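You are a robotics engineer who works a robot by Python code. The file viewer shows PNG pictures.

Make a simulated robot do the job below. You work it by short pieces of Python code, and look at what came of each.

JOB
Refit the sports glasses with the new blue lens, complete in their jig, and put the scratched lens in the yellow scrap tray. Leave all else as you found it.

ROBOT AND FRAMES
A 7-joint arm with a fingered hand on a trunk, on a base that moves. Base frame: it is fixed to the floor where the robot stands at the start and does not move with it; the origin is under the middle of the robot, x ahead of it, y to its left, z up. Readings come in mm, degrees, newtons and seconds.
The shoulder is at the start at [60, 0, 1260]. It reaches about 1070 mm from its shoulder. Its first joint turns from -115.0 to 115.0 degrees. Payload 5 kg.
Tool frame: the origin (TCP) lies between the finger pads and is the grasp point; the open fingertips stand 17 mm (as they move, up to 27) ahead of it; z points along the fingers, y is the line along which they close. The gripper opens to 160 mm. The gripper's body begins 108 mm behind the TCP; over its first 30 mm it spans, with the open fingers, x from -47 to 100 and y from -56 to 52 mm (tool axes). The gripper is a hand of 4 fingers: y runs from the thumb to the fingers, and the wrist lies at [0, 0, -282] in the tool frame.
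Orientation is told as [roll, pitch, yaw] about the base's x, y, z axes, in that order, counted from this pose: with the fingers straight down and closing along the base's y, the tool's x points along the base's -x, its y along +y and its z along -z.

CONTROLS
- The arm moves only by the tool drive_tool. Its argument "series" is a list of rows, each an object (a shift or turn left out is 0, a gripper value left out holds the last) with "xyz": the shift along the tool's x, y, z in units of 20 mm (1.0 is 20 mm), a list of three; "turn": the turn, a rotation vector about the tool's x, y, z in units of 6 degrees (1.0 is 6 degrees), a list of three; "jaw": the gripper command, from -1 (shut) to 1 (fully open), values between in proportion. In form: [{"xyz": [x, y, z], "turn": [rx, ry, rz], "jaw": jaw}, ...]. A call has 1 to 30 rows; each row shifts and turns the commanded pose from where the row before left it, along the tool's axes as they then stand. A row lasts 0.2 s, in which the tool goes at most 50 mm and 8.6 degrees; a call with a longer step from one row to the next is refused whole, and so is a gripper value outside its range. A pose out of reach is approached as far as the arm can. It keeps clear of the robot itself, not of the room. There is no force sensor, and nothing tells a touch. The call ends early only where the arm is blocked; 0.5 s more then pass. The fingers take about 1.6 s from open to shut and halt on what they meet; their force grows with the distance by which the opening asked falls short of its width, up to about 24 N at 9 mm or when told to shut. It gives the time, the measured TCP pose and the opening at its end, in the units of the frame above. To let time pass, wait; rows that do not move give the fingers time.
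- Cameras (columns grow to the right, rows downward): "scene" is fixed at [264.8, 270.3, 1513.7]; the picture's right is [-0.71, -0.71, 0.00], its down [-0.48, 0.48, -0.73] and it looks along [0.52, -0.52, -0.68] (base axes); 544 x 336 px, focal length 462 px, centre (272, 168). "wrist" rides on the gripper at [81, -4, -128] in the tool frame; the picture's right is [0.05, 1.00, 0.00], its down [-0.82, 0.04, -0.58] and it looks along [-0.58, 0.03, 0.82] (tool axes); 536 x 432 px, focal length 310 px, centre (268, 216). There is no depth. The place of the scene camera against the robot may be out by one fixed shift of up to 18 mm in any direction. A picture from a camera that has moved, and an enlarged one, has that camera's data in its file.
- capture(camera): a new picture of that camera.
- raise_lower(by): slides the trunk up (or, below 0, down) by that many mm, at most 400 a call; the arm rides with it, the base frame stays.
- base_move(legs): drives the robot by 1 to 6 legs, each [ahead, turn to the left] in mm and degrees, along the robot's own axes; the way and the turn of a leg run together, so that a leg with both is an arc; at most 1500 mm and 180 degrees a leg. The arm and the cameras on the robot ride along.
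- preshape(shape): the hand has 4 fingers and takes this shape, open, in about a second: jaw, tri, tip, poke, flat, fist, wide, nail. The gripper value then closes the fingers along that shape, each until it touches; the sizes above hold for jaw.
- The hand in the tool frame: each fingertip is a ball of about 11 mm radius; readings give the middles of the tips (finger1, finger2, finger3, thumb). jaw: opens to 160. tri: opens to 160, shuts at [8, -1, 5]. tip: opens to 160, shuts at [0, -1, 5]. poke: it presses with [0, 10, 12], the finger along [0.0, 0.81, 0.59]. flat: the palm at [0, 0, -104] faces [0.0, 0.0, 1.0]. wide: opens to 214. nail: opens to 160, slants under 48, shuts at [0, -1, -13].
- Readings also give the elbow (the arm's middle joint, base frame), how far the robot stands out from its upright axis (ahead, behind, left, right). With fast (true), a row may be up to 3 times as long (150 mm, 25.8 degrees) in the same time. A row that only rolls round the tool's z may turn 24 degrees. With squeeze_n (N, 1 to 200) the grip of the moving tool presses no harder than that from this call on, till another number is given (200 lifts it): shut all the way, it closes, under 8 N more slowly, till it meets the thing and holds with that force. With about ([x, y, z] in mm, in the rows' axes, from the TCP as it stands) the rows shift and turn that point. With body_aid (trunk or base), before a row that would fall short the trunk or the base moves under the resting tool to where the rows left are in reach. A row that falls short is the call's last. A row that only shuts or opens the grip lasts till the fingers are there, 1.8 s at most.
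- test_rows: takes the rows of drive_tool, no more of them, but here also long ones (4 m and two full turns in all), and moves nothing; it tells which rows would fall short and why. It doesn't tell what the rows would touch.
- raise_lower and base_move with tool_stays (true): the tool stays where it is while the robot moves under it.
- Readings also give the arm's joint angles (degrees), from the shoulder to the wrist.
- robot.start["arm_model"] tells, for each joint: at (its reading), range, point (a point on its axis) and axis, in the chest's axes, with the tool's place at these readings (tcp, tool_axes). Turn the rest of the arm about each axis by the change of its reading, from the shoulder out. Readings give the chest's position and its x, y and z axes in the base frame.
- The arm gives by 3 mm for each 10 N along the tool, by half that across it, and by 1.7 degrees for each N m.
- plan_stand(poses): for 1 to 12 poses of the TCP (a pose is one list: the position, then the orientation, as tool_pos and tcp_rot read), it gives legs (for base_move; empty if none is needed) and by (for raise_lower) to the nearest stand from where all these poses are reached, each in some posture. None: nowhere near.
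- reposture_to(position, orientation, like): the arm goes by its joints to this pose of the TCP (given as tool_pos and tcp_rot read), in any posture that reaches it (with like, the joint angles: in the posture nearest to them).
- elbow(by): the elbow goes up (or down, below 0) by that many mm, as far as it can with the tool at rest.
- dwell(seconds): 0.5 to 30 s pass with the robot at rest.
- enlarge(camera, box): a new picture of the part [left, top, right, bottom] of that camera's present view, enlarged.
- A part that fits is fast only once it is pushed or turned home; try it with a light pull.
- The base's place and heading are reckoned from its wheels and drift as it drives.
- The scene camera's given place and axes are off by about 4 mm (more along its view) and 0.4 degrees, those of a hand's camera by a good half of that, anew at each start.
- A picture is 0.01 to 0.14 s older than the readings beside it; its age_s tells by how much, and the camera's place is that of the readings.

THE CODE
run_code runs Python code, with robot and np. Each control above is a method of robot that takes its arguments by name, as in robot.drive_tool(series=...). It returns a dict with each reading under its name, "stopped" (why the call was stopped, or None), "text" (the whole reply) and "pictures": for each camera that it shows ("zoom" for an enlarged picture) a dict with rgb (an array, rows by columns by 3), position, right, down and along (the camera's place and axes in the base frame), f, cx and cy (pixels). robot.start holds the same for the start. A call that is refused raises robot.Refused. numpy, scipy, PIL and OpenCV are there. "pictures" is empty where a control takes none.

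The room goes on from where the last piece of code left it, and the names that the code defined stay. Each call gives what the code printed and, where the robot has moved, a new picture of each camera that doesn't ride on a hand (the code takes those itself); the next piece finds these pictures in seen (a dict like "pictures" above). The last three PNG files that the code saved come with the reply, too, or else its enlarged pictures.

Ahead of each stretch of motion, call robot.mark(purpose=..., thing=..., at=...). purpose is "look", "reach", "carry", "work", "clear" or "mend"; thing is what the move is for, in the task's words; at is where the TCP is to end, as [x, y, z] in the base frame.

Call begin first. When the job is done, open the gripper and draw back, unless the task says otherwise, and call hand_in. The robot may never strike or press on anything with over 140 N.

Request:
begin()

```text
The code runs in /workdir/runs/start0.
t: 0.0
tool_pos: [417.1, -310.5, 969.2]
tcp_rot: [0.0, 0.0, 0.0]
width: 159.7
shape: jaw
fingertips: [[30.0, 90.1, 7.3], [-0.6, 90.4, 6.4], [-29.6, 90.0, 6.8], [-0.5, -91.1, 4.2]]
joint angles: [50.3, 32.3, 10.9, 117.6, -20.5, 36.0, -130.6]
elbow: [221.4, -179.8, 1566.9]
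trunk travel left (down, up): [-869.0, 121.0]
robot x, y, heading: [-1.3, 1.6, 0.2]
stands out: [483.0, 302.0, 345.0, 417.0]
chest position: [-0.3, -0.8, 1260.2]
chest axes: [[1.0, 0.0, 0.0], [0.0, 1.0, 0.0001], [0.0, -0.0001, 1.0]]
at 0 s; pictures: scene
```

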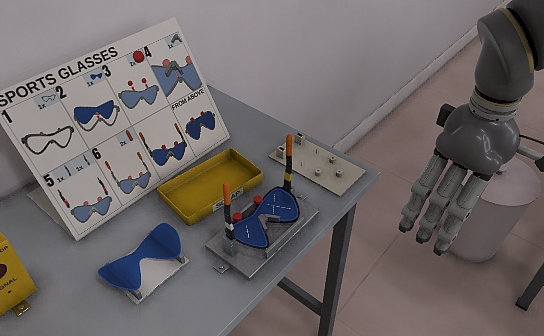

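```python
print(robot.start.keys())
print(robot.start['arm_model'])
from PIL import Image
def zoom(cam, box, name):
    r = robot.enlarge(camera=cam, box=box)
    p = r['pictures']['zoom']
    Image.fromarray(p['rgb']).save(name)
    print(name, p['rgb'].shape, {k:p[k] for k in p if k!='rgb'})
    return p
z1=zoom('scene',[0,10,240,240],'board.png')
z2=zoom('scene',[190,120,340,290],'jig.png')
z3=zoom('scene',[80,200,210,320],'lens.png')
```

```text
dict_keys(['stopped', 'text', 't', 'tool_pos', 'tcp_rot', 'width', 'shape', 'fingertips', 'joint angles', 'elbow', 'trunk travel left (down, up)', 'robot x, y, heading', 'stands out', 'chest position', 'chest axes', 'pictures', 'arm_model'])
{'at': [50.26, 32.3, 10.9, 117.6, -20.53, 36.03, -130.55], 'range': [[-112.0, 112.0], [-18.0, 155.0], [-147.0, 147.0], [2.0, 147.0], [-164.0, 164.0], [-164.0, 164.0], [-172.0, 172.0]], 'point': [[60.0, 0.1, -99.9], [59.9, 0.1, 0.1], [99.6, -47.6, 98.2], [218.8, -179.3, 306.4], [298.6, -236.9, 218.6], [416.5, -308.6, -10.3], [416.5, -308.6, -80.3]], 'axis': [[0.0, -0.0001, -1.0], [0.769, 0.6393, 0.0], [0.3415, -0.4108, 0.8453], [0.6529, 0.7507, 0.101], [0.4409, -0.2682, -0.8566], [0.563, 0.6579, -0.5002], [0.0, 0.0, -1.0]], 'slides': [False, False, False, False, False, False, False], 'tcp': [416.5, -308.6, -292.1], 'tool_axes': [[-1.0, 0.0, 0.0], [0.0, 1.0, 0.0], [0.0, 0.0, -1.0]]}
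board.png (336, 544, 3) {'position': array([ 264.8,  270.3, 1513.7]), 'right': array([-0.7057, -0.7085,  0.    ]), 'down': array([-0.4809,  0.479 , -0.7344]), 'along': array([ 0.5203, -0.5182, -0.6787]), 'f': 674.3, 'cx': 397.4, 'cy': 230.8, 'age_s': 0.031}
jig.png (336, 544, 3) {'position': array([ 264.8,  270.3, 1513.7]), 'right': array([-0.7057, -0.7085,  0.    ]), 'down': array([-0.4809,  0.479 , -0.7344]), 'along': array([ 0.5203, -0.5182, -0.6787]), 'f': 912.3, 'cx': 285.8, 'cy': 94.9, 'age_s': 0.031}
lens.png (336, 544, 3) {'position': array([ 264.8,  270.3, 1513.7]), 'right': array([-0.7057, -0.7085,  0.    ]), 'down': array([-0.4809,  0.479 , -0.7344]), 'along': array([ 0.5203, -0.5182, -0.6787]), 'f': 1292.4, 'cx': 627.6, 'cy': -89.6, 'age_s': 0.031}
at 0 s; pictures: board.png, jig.png, lens.png
```

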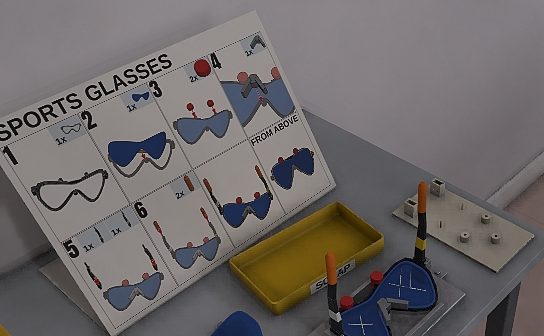

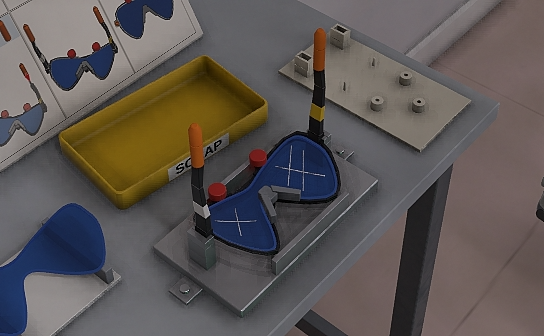

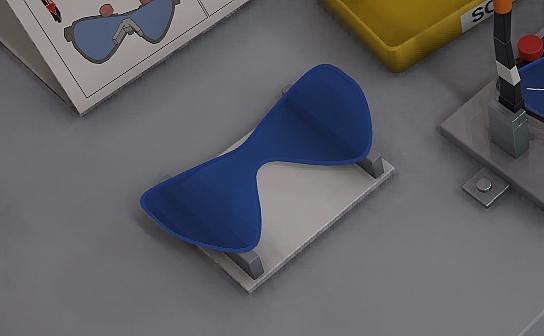

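```python
def zoom(cam, box, name, s=2):
    r = robot.enlarge(camera=cam, box=box)
    p = r['pictures']['zoom']
    im=Image.fromarray(p['rgb']); im=im.resize((im.width*s,im.height*s),Image.LANCZOS); im.save(name)
    print(name, p['rgb'].shape, p['f'],p['cx'],p['cy'])
    return p
z1=zoom('scene',[0,70,125,170],'b1.png')
z2=zoom('scene',[105,25,215,125],'b2.png')
z3=zoom('scene',[40,135,160,235],'b3.png')
```

```text
b1.png (336, 544, 3) 1550.9 913.9 329.3
b2.png (336, 544, 3) 1550.9 648.3 480.5
b3.png (336, 544, 3) 1550.9 849.9 110.9
at 0 s; pictures: b1.png, b2.png, b3.png
```

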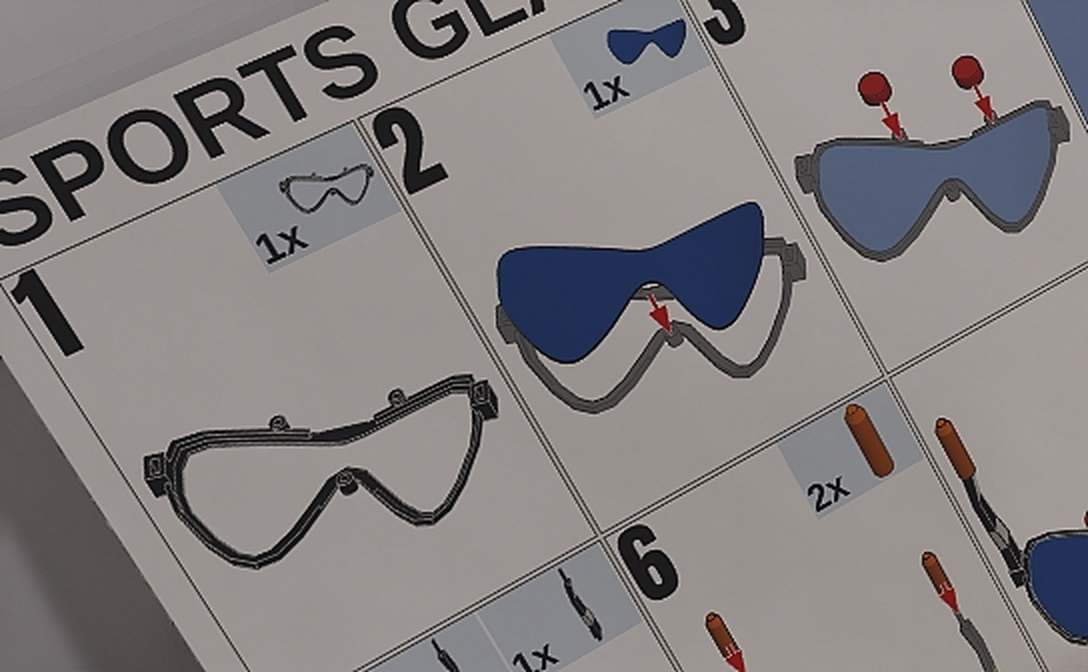

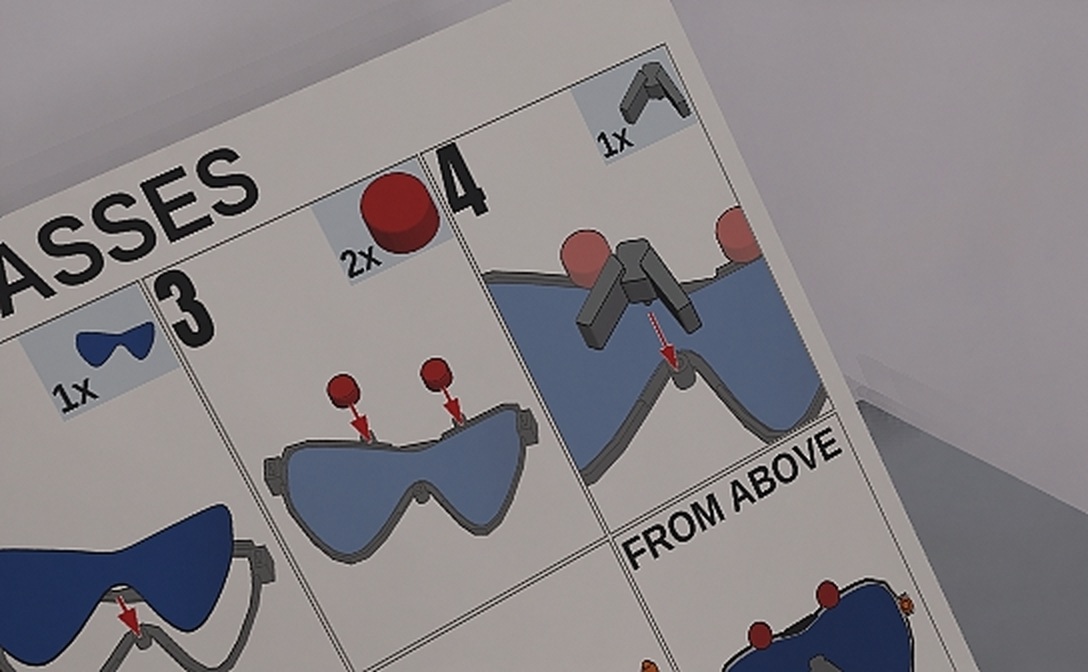

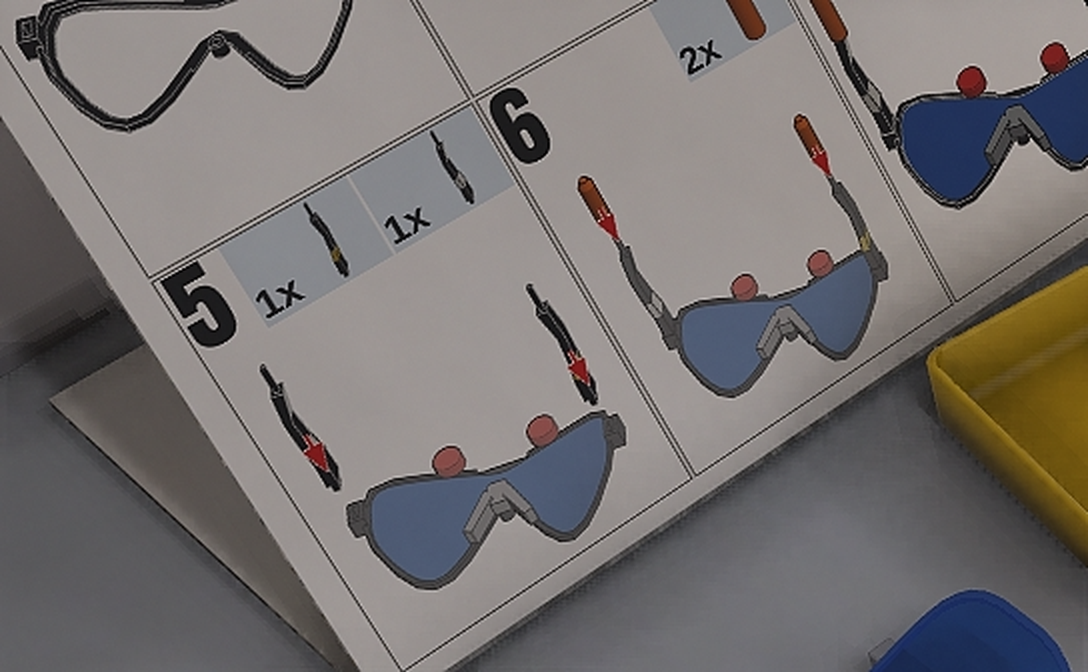

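```python
z1=zoom('scene',[135,95,225,180],'b4.png')
z2=zoom('scene',[215,180,310,260],'j1.png')
z3=zoom('scene',[265,125,370,200],'j2.png')
```

```text
b4.png (336, 544, 3) 1824.6 635.7 288.6
j1.png (336, 544, 3) 1938.6 311.9 -50.4
j2.png (336, 544, 3) 2067.9 68.2 192.6
at 0 s; pictures: b4.png, j1.png, j2.png
```

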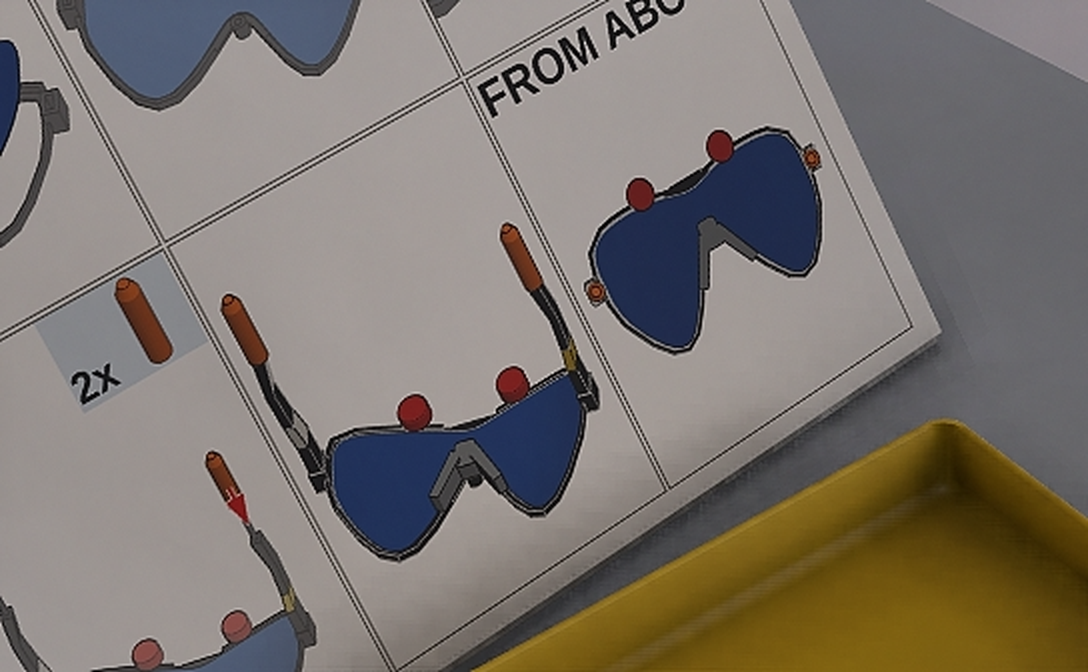

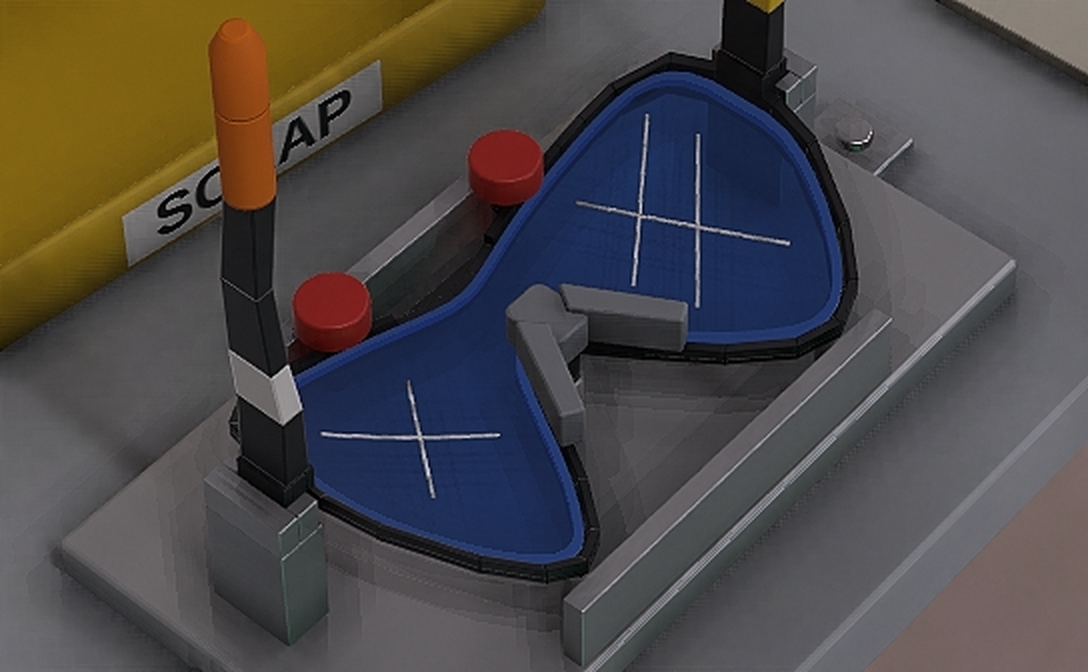

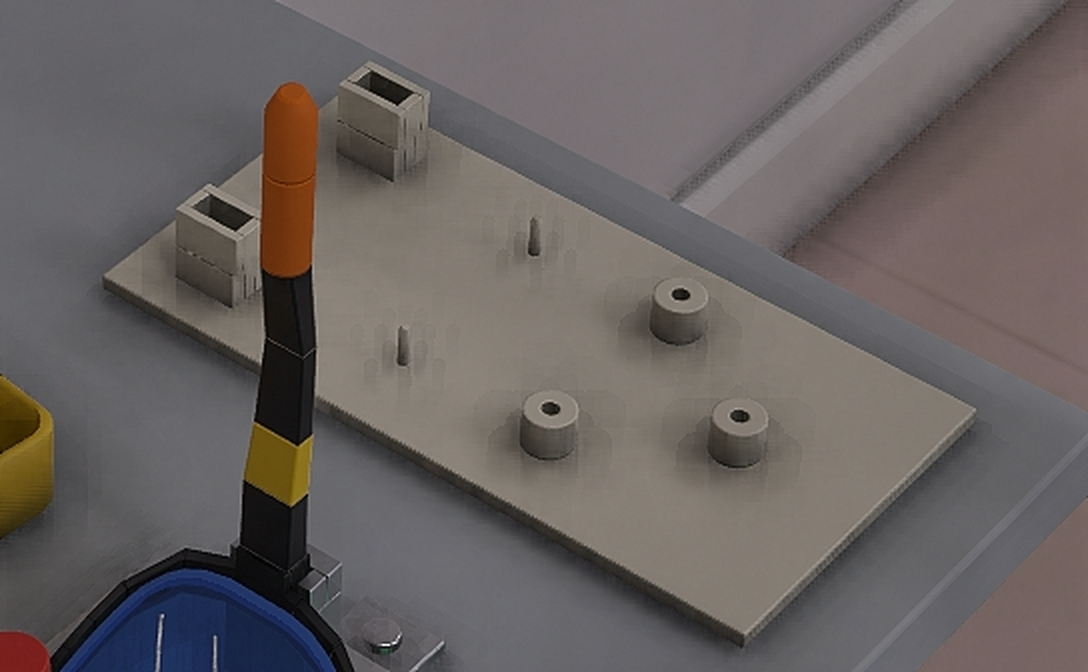

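```python
r=robot.capture(camera='wrist')
w0=r['pictures']['wrist']
print({k:w0[k] for k in w0 if k!='rgb'})
Image.fromarray(w0['rgb']).resize((1072,864),Image.LANCZOS).save('w0.png')
z1=zoom('scene',[85,215,195,310],'l1.png')
z2=zoom('scene',[380,100,544,270],'h1.png')
```

```text
{'position': array([ 335. , -313.9, 1094.2]), 'right': array([-0.0524,  0.9987, -0.0011]), 'down': array([0.8152, 0.0435, 0.5774]), 'along': array([ 0.5768,  0.0294, -0.8164]), 'f': 310.5, 'cx': 268.0, 'cy': 216.0, 'age_s': 0.021}
l1.png (336, 544, 3) 1632.5 738.9 -166.2
h1.png (336, 544, 3) 912.3 6.4 134.4
at 0 s; pictures: w0.png, l1.png, h1.png
```

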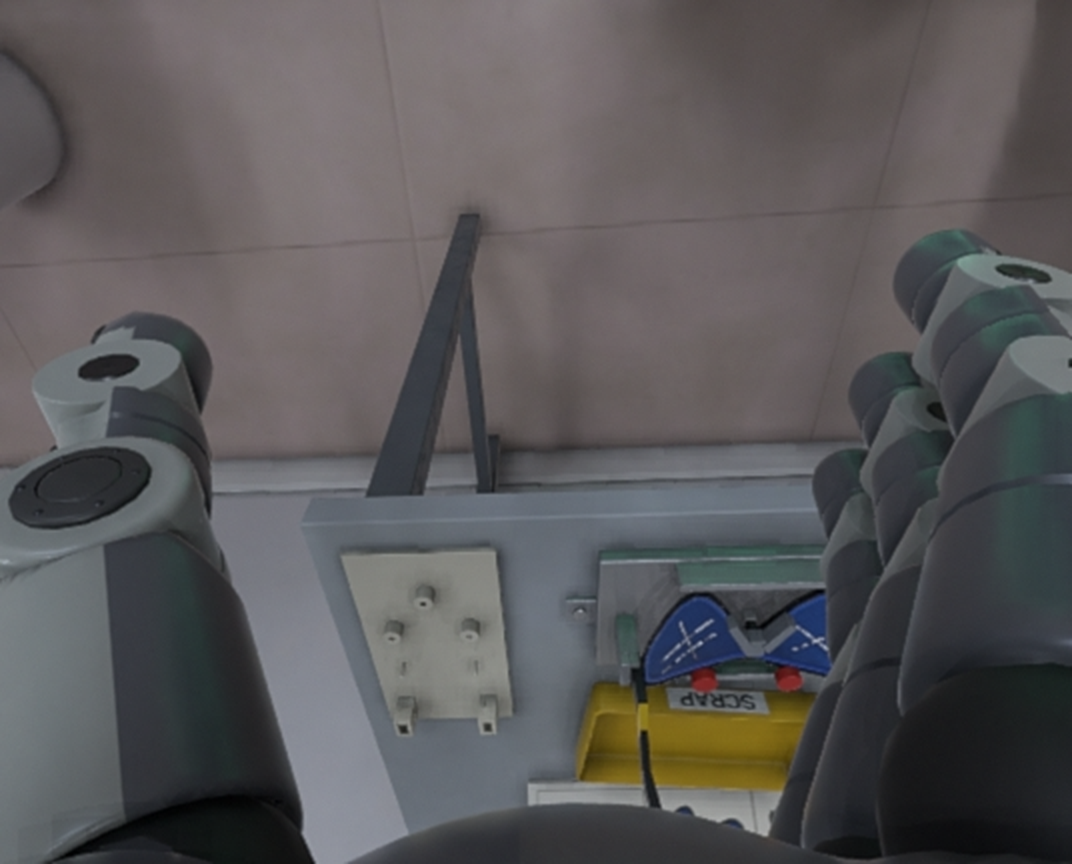

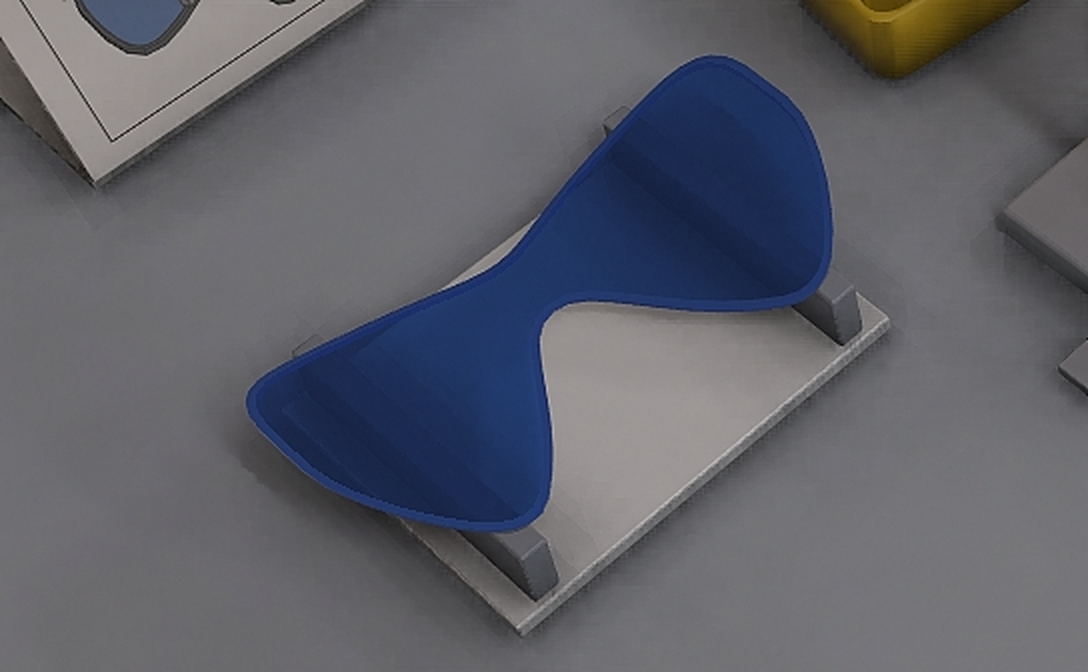

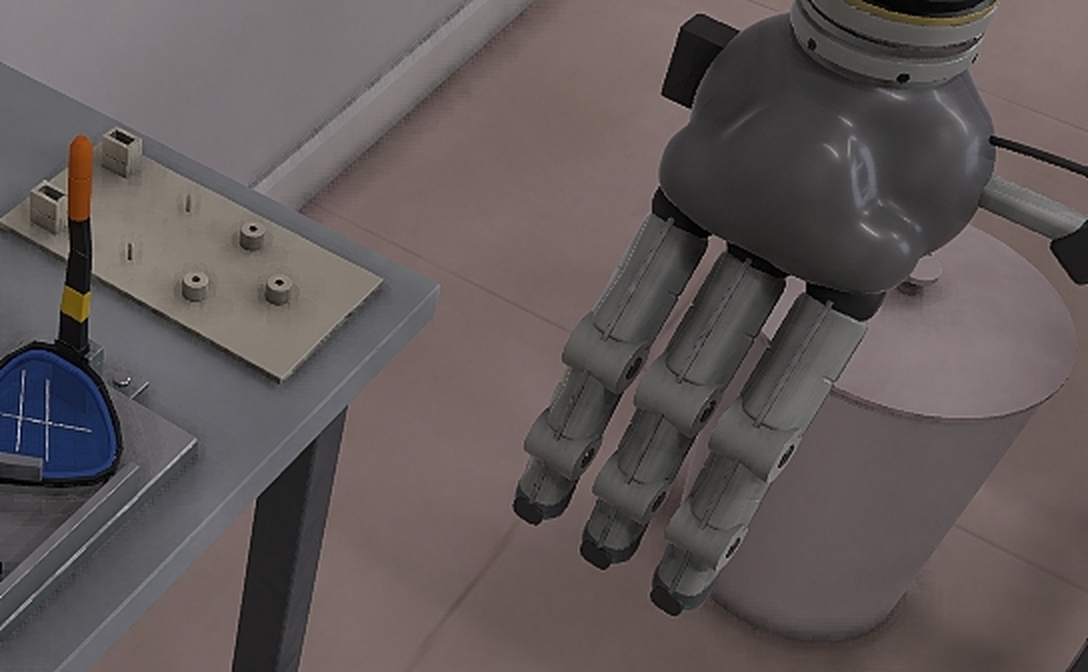

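```python
import cv2
P={}
def zoom(cam, box, name, s=2):
    r = robot.enlarge(camera=cam, box=box)
    p = dict(r['pictures']['zoom'])
    im=Image.fromarray(p['rgb']); im=im.resize((im.width*s,im.height*s),Image.LANCZOS); im.save(name+'.png')
    p['s']=s
    P[name]=p
    print(name, p['rgb'].shape, p['f'],p['cx'],p['cy'])
    return p
zoom('wrist',[160,260,270,380],'wa')
zoom('wrist',[280,260,430,380],'wb')
zoom('scene',[200,130,330,290],'sa',3)
```

```text
wa (432, 536, 3) 1117.8 458.8 -158.4
wb (432, 536, 3) 1109.5 -42.9 -155.6
sa (336, 544, 3) 969.3 286.7 79.8
at 0 s; pictures: wa.png, wb.png, sa.png
```

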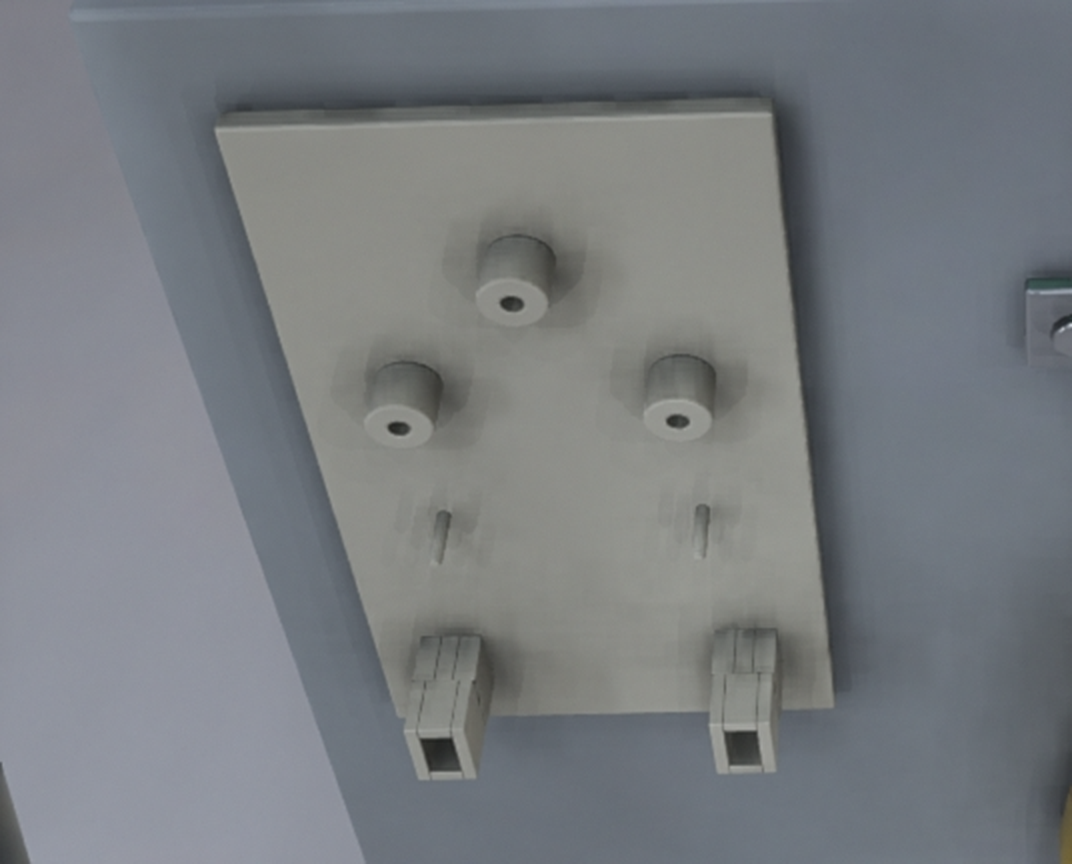

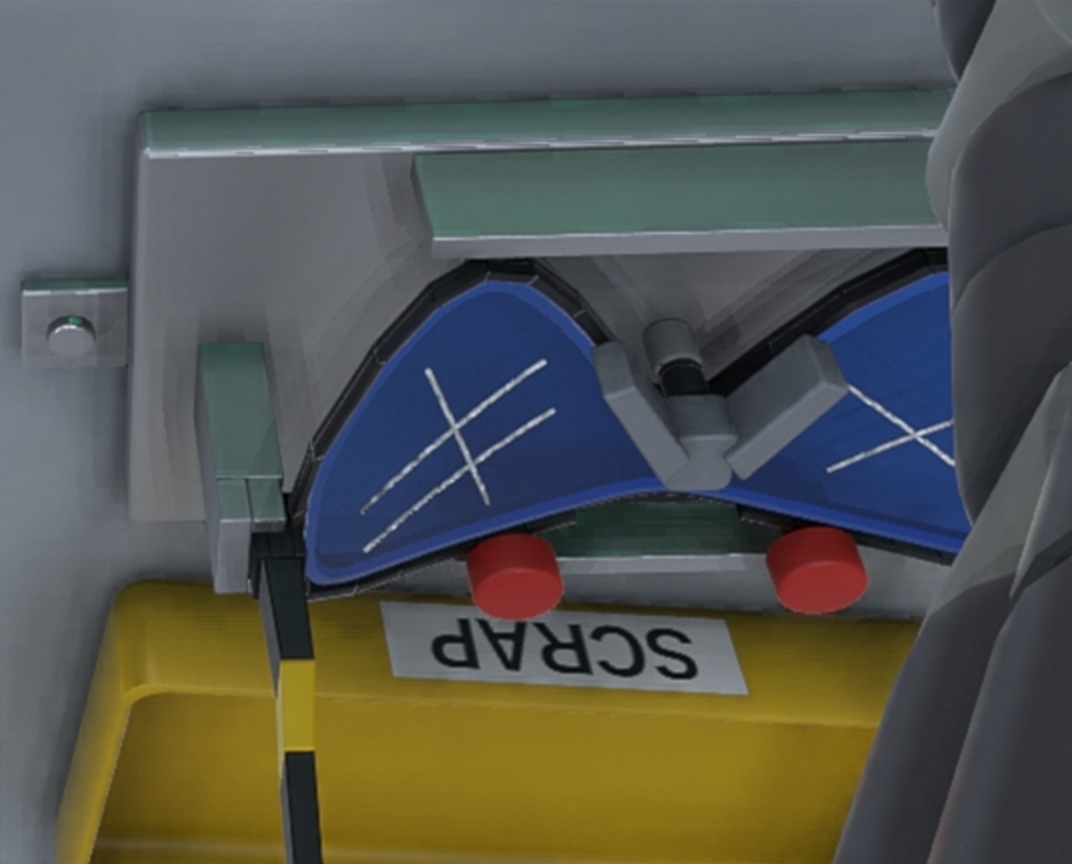

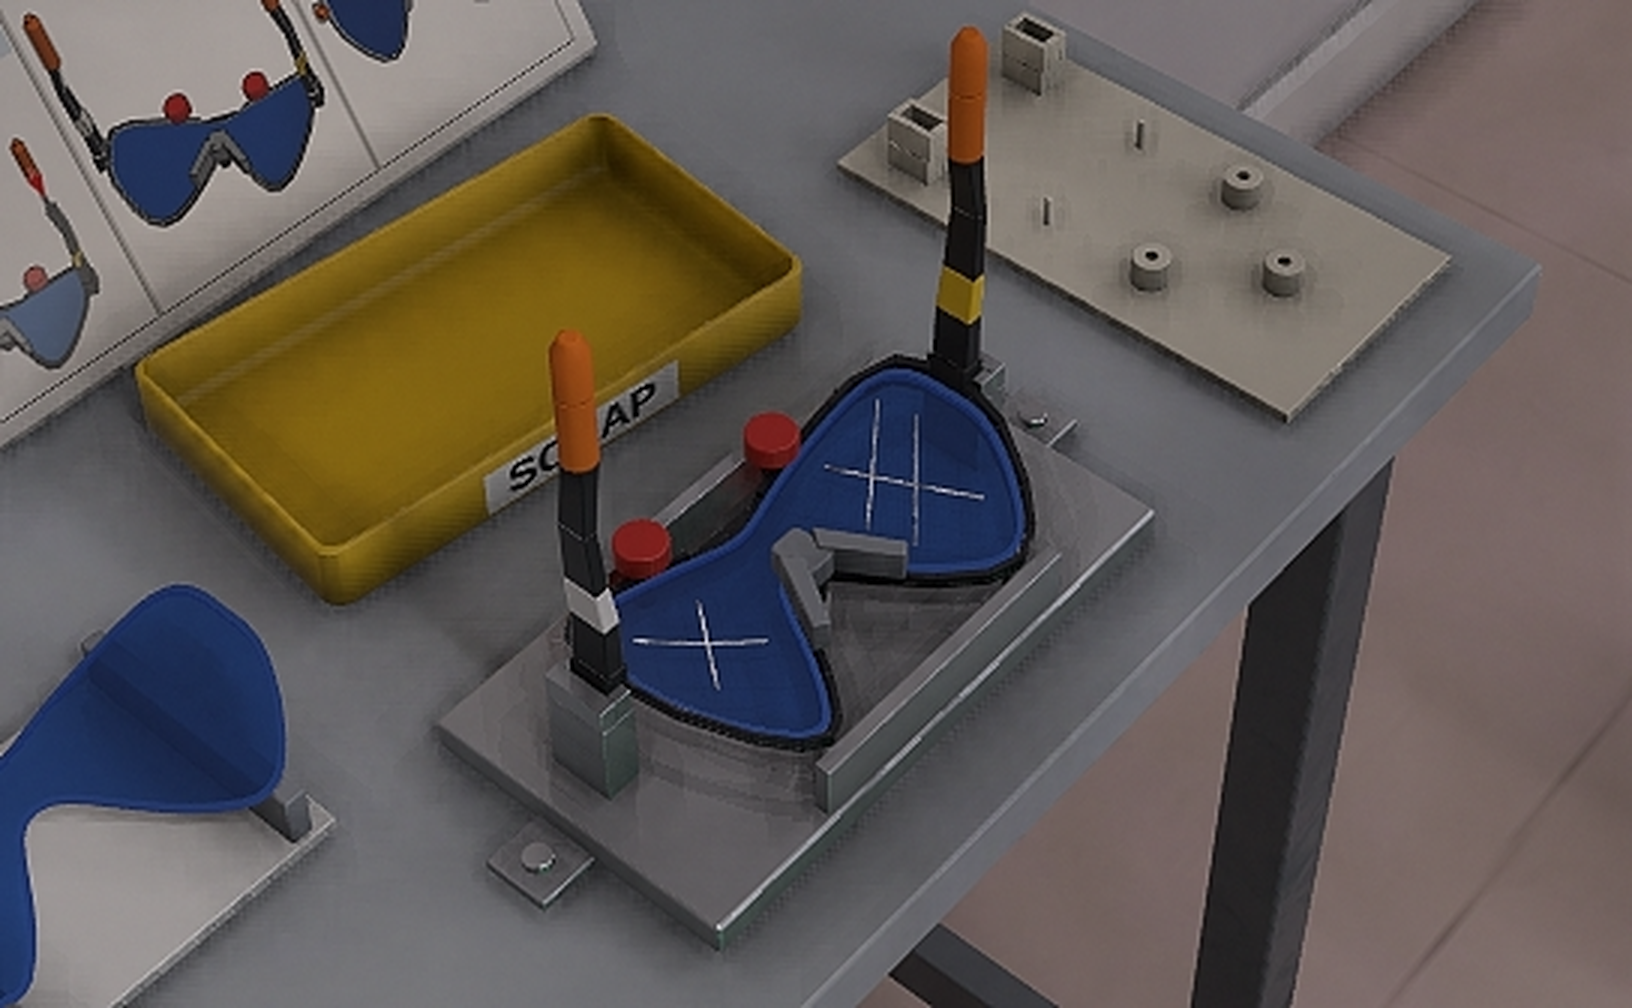

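```python
def reg(name,p,s=2):
    p=dict(p); p['s']=s; P[name]=p
# re-register earlier zooms
for nm,box in [('j1',[215,180,310,260]),('j2',[265,125,370,200]),('l1',[85,215,195,310]),('h1',[380,100,544,270])]:
    reg(nm, robot.enlarge(camera='scene',box=box)['pictures']['zoom'])
def ray(name,u,v):
    p=P[name]; s=p['s']
    # display pixel (continuous coords) -> native
    x=(u/s-p['cx'])/p['f']; y=(v/s-p['cy'])/p['f']
    d=np.array(p['along'])+x*np.array(p['right'])+y*np.array(p['down'])
    return np.array(p['position'],float)+p.get('shift',0), d/np.linalg.norm(d)
def tri(*obs):
    A=np.zeros((3,3)); b=np.zeros(3); rs=[ray(*o) for o in obs]
    for o,d in rs:
        M=np.eye(3)-np.outer(d,d); A+=M; b+=M@o
    X=np.linalg.solve(A,b)
    res=[np.linalg.norm(np.cross(X-o,d)) for o,d in rs]
    return X,res
def onz(name,u,v,z):
    o,d=ray(name,u,v); return o+d*(z-o[2])/d[2]
def proj(name,X):
    p=P[name]; v=np.array(X,float)-np.array(p['position'])-p.get('shift',0)
    z=v@p['along']
    return np.array([(v@p['right']/z*p['f']+p['cx'])*p['s'],(v@p['down']/z*p['f']+p['cy'])*p['s']])
np.set_printoptions(precision=1,suppress=True)
C={'sockF':(('wa',512,303),('j2',739,416)),'sockR':(('wa',399,428),('j2',681,294)),'sockL':(('wa',678,421),('j2',551,408)),
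'pinR':(('wa',437,563),('j2',535,217)),'pinL':(('wa',700,556),('j2',403,326)),
'hc1':(('wa',217,128),('j2',975,410)),'hc2':(('wa',772,113),('j2',744,637)),'hc3':(('wa',833,708),('j2',104,279)),
'redR':(('wb',517,592),('j1',506,155)),'redL':(('wb',822,585),('j1',332,299)),
'bolt':(('wb',70,338),('j1',854,128)),'jigc':(('wb',147,153),('j1',1015,264)),
'tableC':(('wa',75,17),('h1',438,287)),
'x1':(('wb',456,430),('j1',698,226)),'x2':(('wb',472,468),('j1',640,215)),'x3':(('wb',916,436),('j1',421,437)),
}
for k,o in C.items():
    X,res=tri(*o); print(k,X,np.array(res))
```

```text
sockF [ 697.9 -375.9  799.7] [1.2 1.2]
sockR [ 737.7 -401.1  800.6] [1.6 1.6]
sockL [ 732.2 -343.   801.2] [1. 1.]
pinR [ 783.9 -396.3  801.8] [1.5 1.5]
pinL [ 778.7 -338.6  802. ] [0.9 0.9]
hc1 [ 665.  -433.5  786. ] [1.6 1.6]
hc2 [ 654.1 -325.4  787.9] [0.7 0.7]
hc3 [ 856.3 -306.8  790.6] [1.6 1.6]
redR [ 745.5 -168.1  827.7] [0.4 0.4]
redL [ 739.5 -106.3  828.4] [1. 1.]
bolt [ 714.6 -261.5  791.6] [0.2 0.2]
jigc [ 652.5 -252.5  796.1] [0.2 0.2]
tableC [ 642.9 -459.4  778.6] [2.2 2.2]
x1 [ 700.  -188.4  822.1] [0.2 0.2]
x2 [ 713.5 -182.2  820.7] [0. 0.]
x3 [698.9 -96.9 821.4] [0.8 0.8]
at 0 s; pictures: 018_zoom.png, 019_zoom.png, 020_zoom.png
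```

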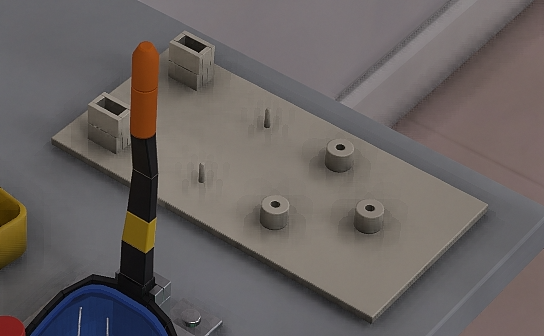

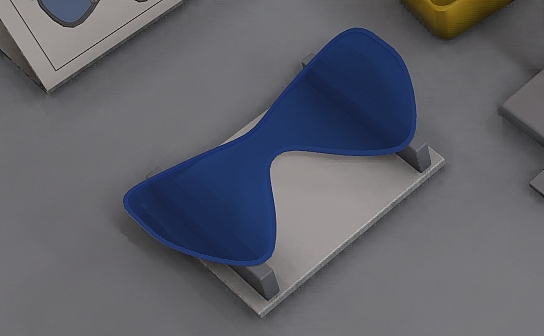

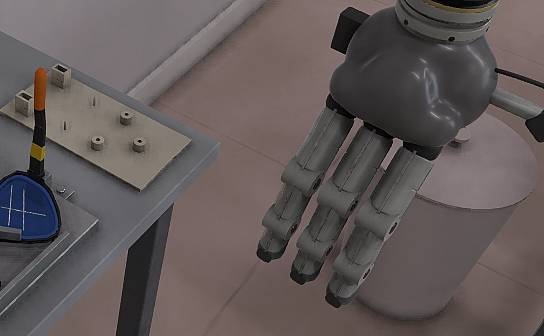

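```python
zoom('scene',[222,185,312,241],'j3',3)
zoom('wrist',[340,295,420,360],'wc',2)
zoom('scene',[205,178,295,234],'j4',3)
```

```text
j3 (336, 544, 3) 2769.5 302.0 -102.0
wc (432, 536, 3) 2063.6 -476.4 -525.0
j4 (336, 544, 3) 2769.5 404.0 -60.0
at 0 s; pictures: j3.png, wc.png, j4.png
```

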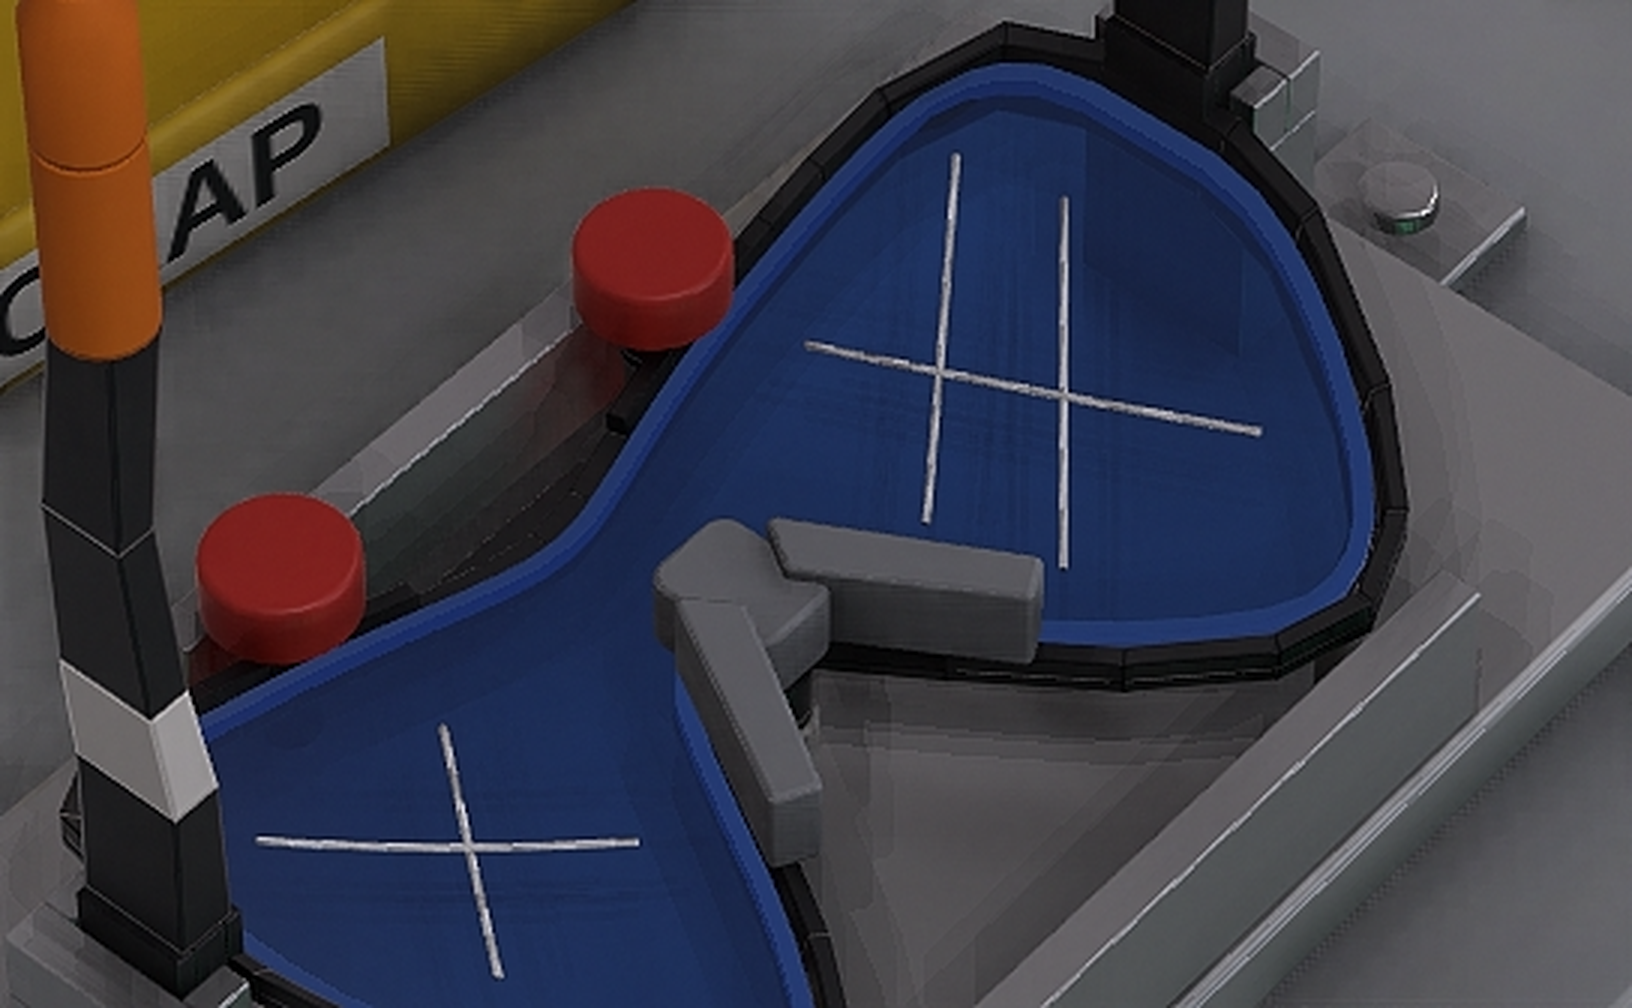

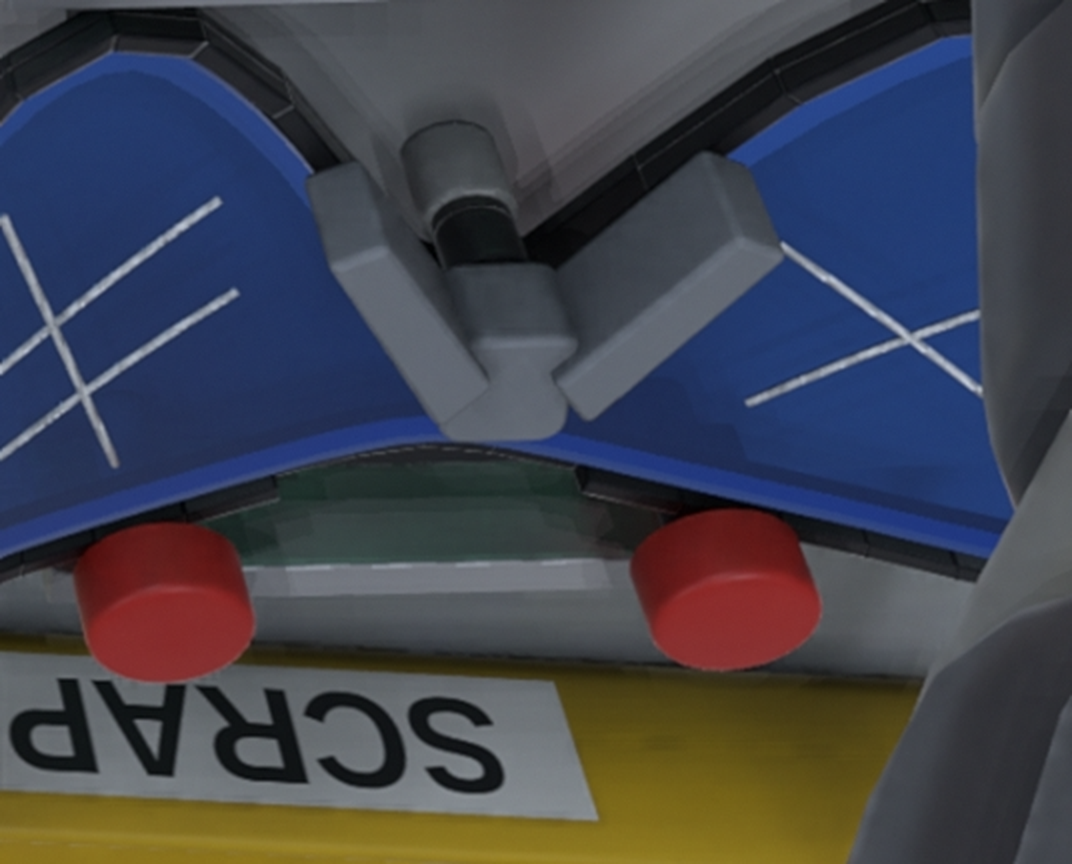

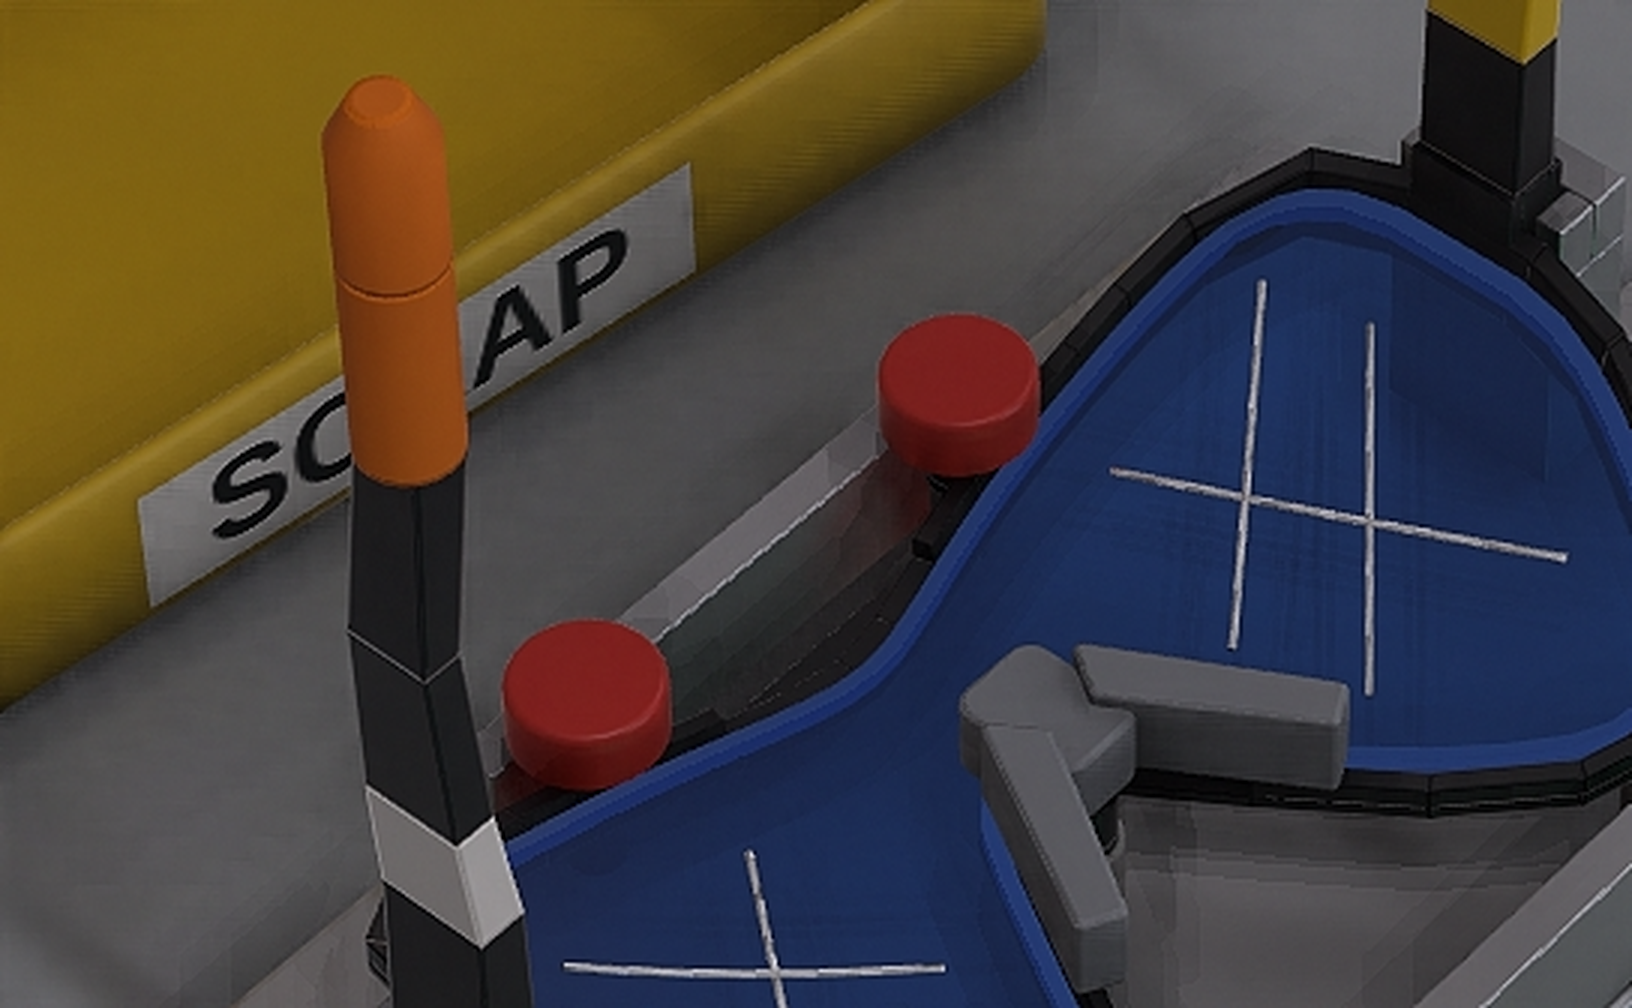

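```python
zoom('scene',[385,200,475,256],'f1',2)
zoom('scene',[420,60,544,200],'f2',3)
zoom('wrist',[290,320,380,420],'wd',2)
```

```text
f1 (336, 544, 3) 2769.5 -676.0 -192.0
f2 (336, 544, 3) 1107.8 -108.8 259.2
wd (432, 536, 3) 1341.4 -21.4 -449.3
at 0 s; pictures: f1.png, f2.png, wd.png
```

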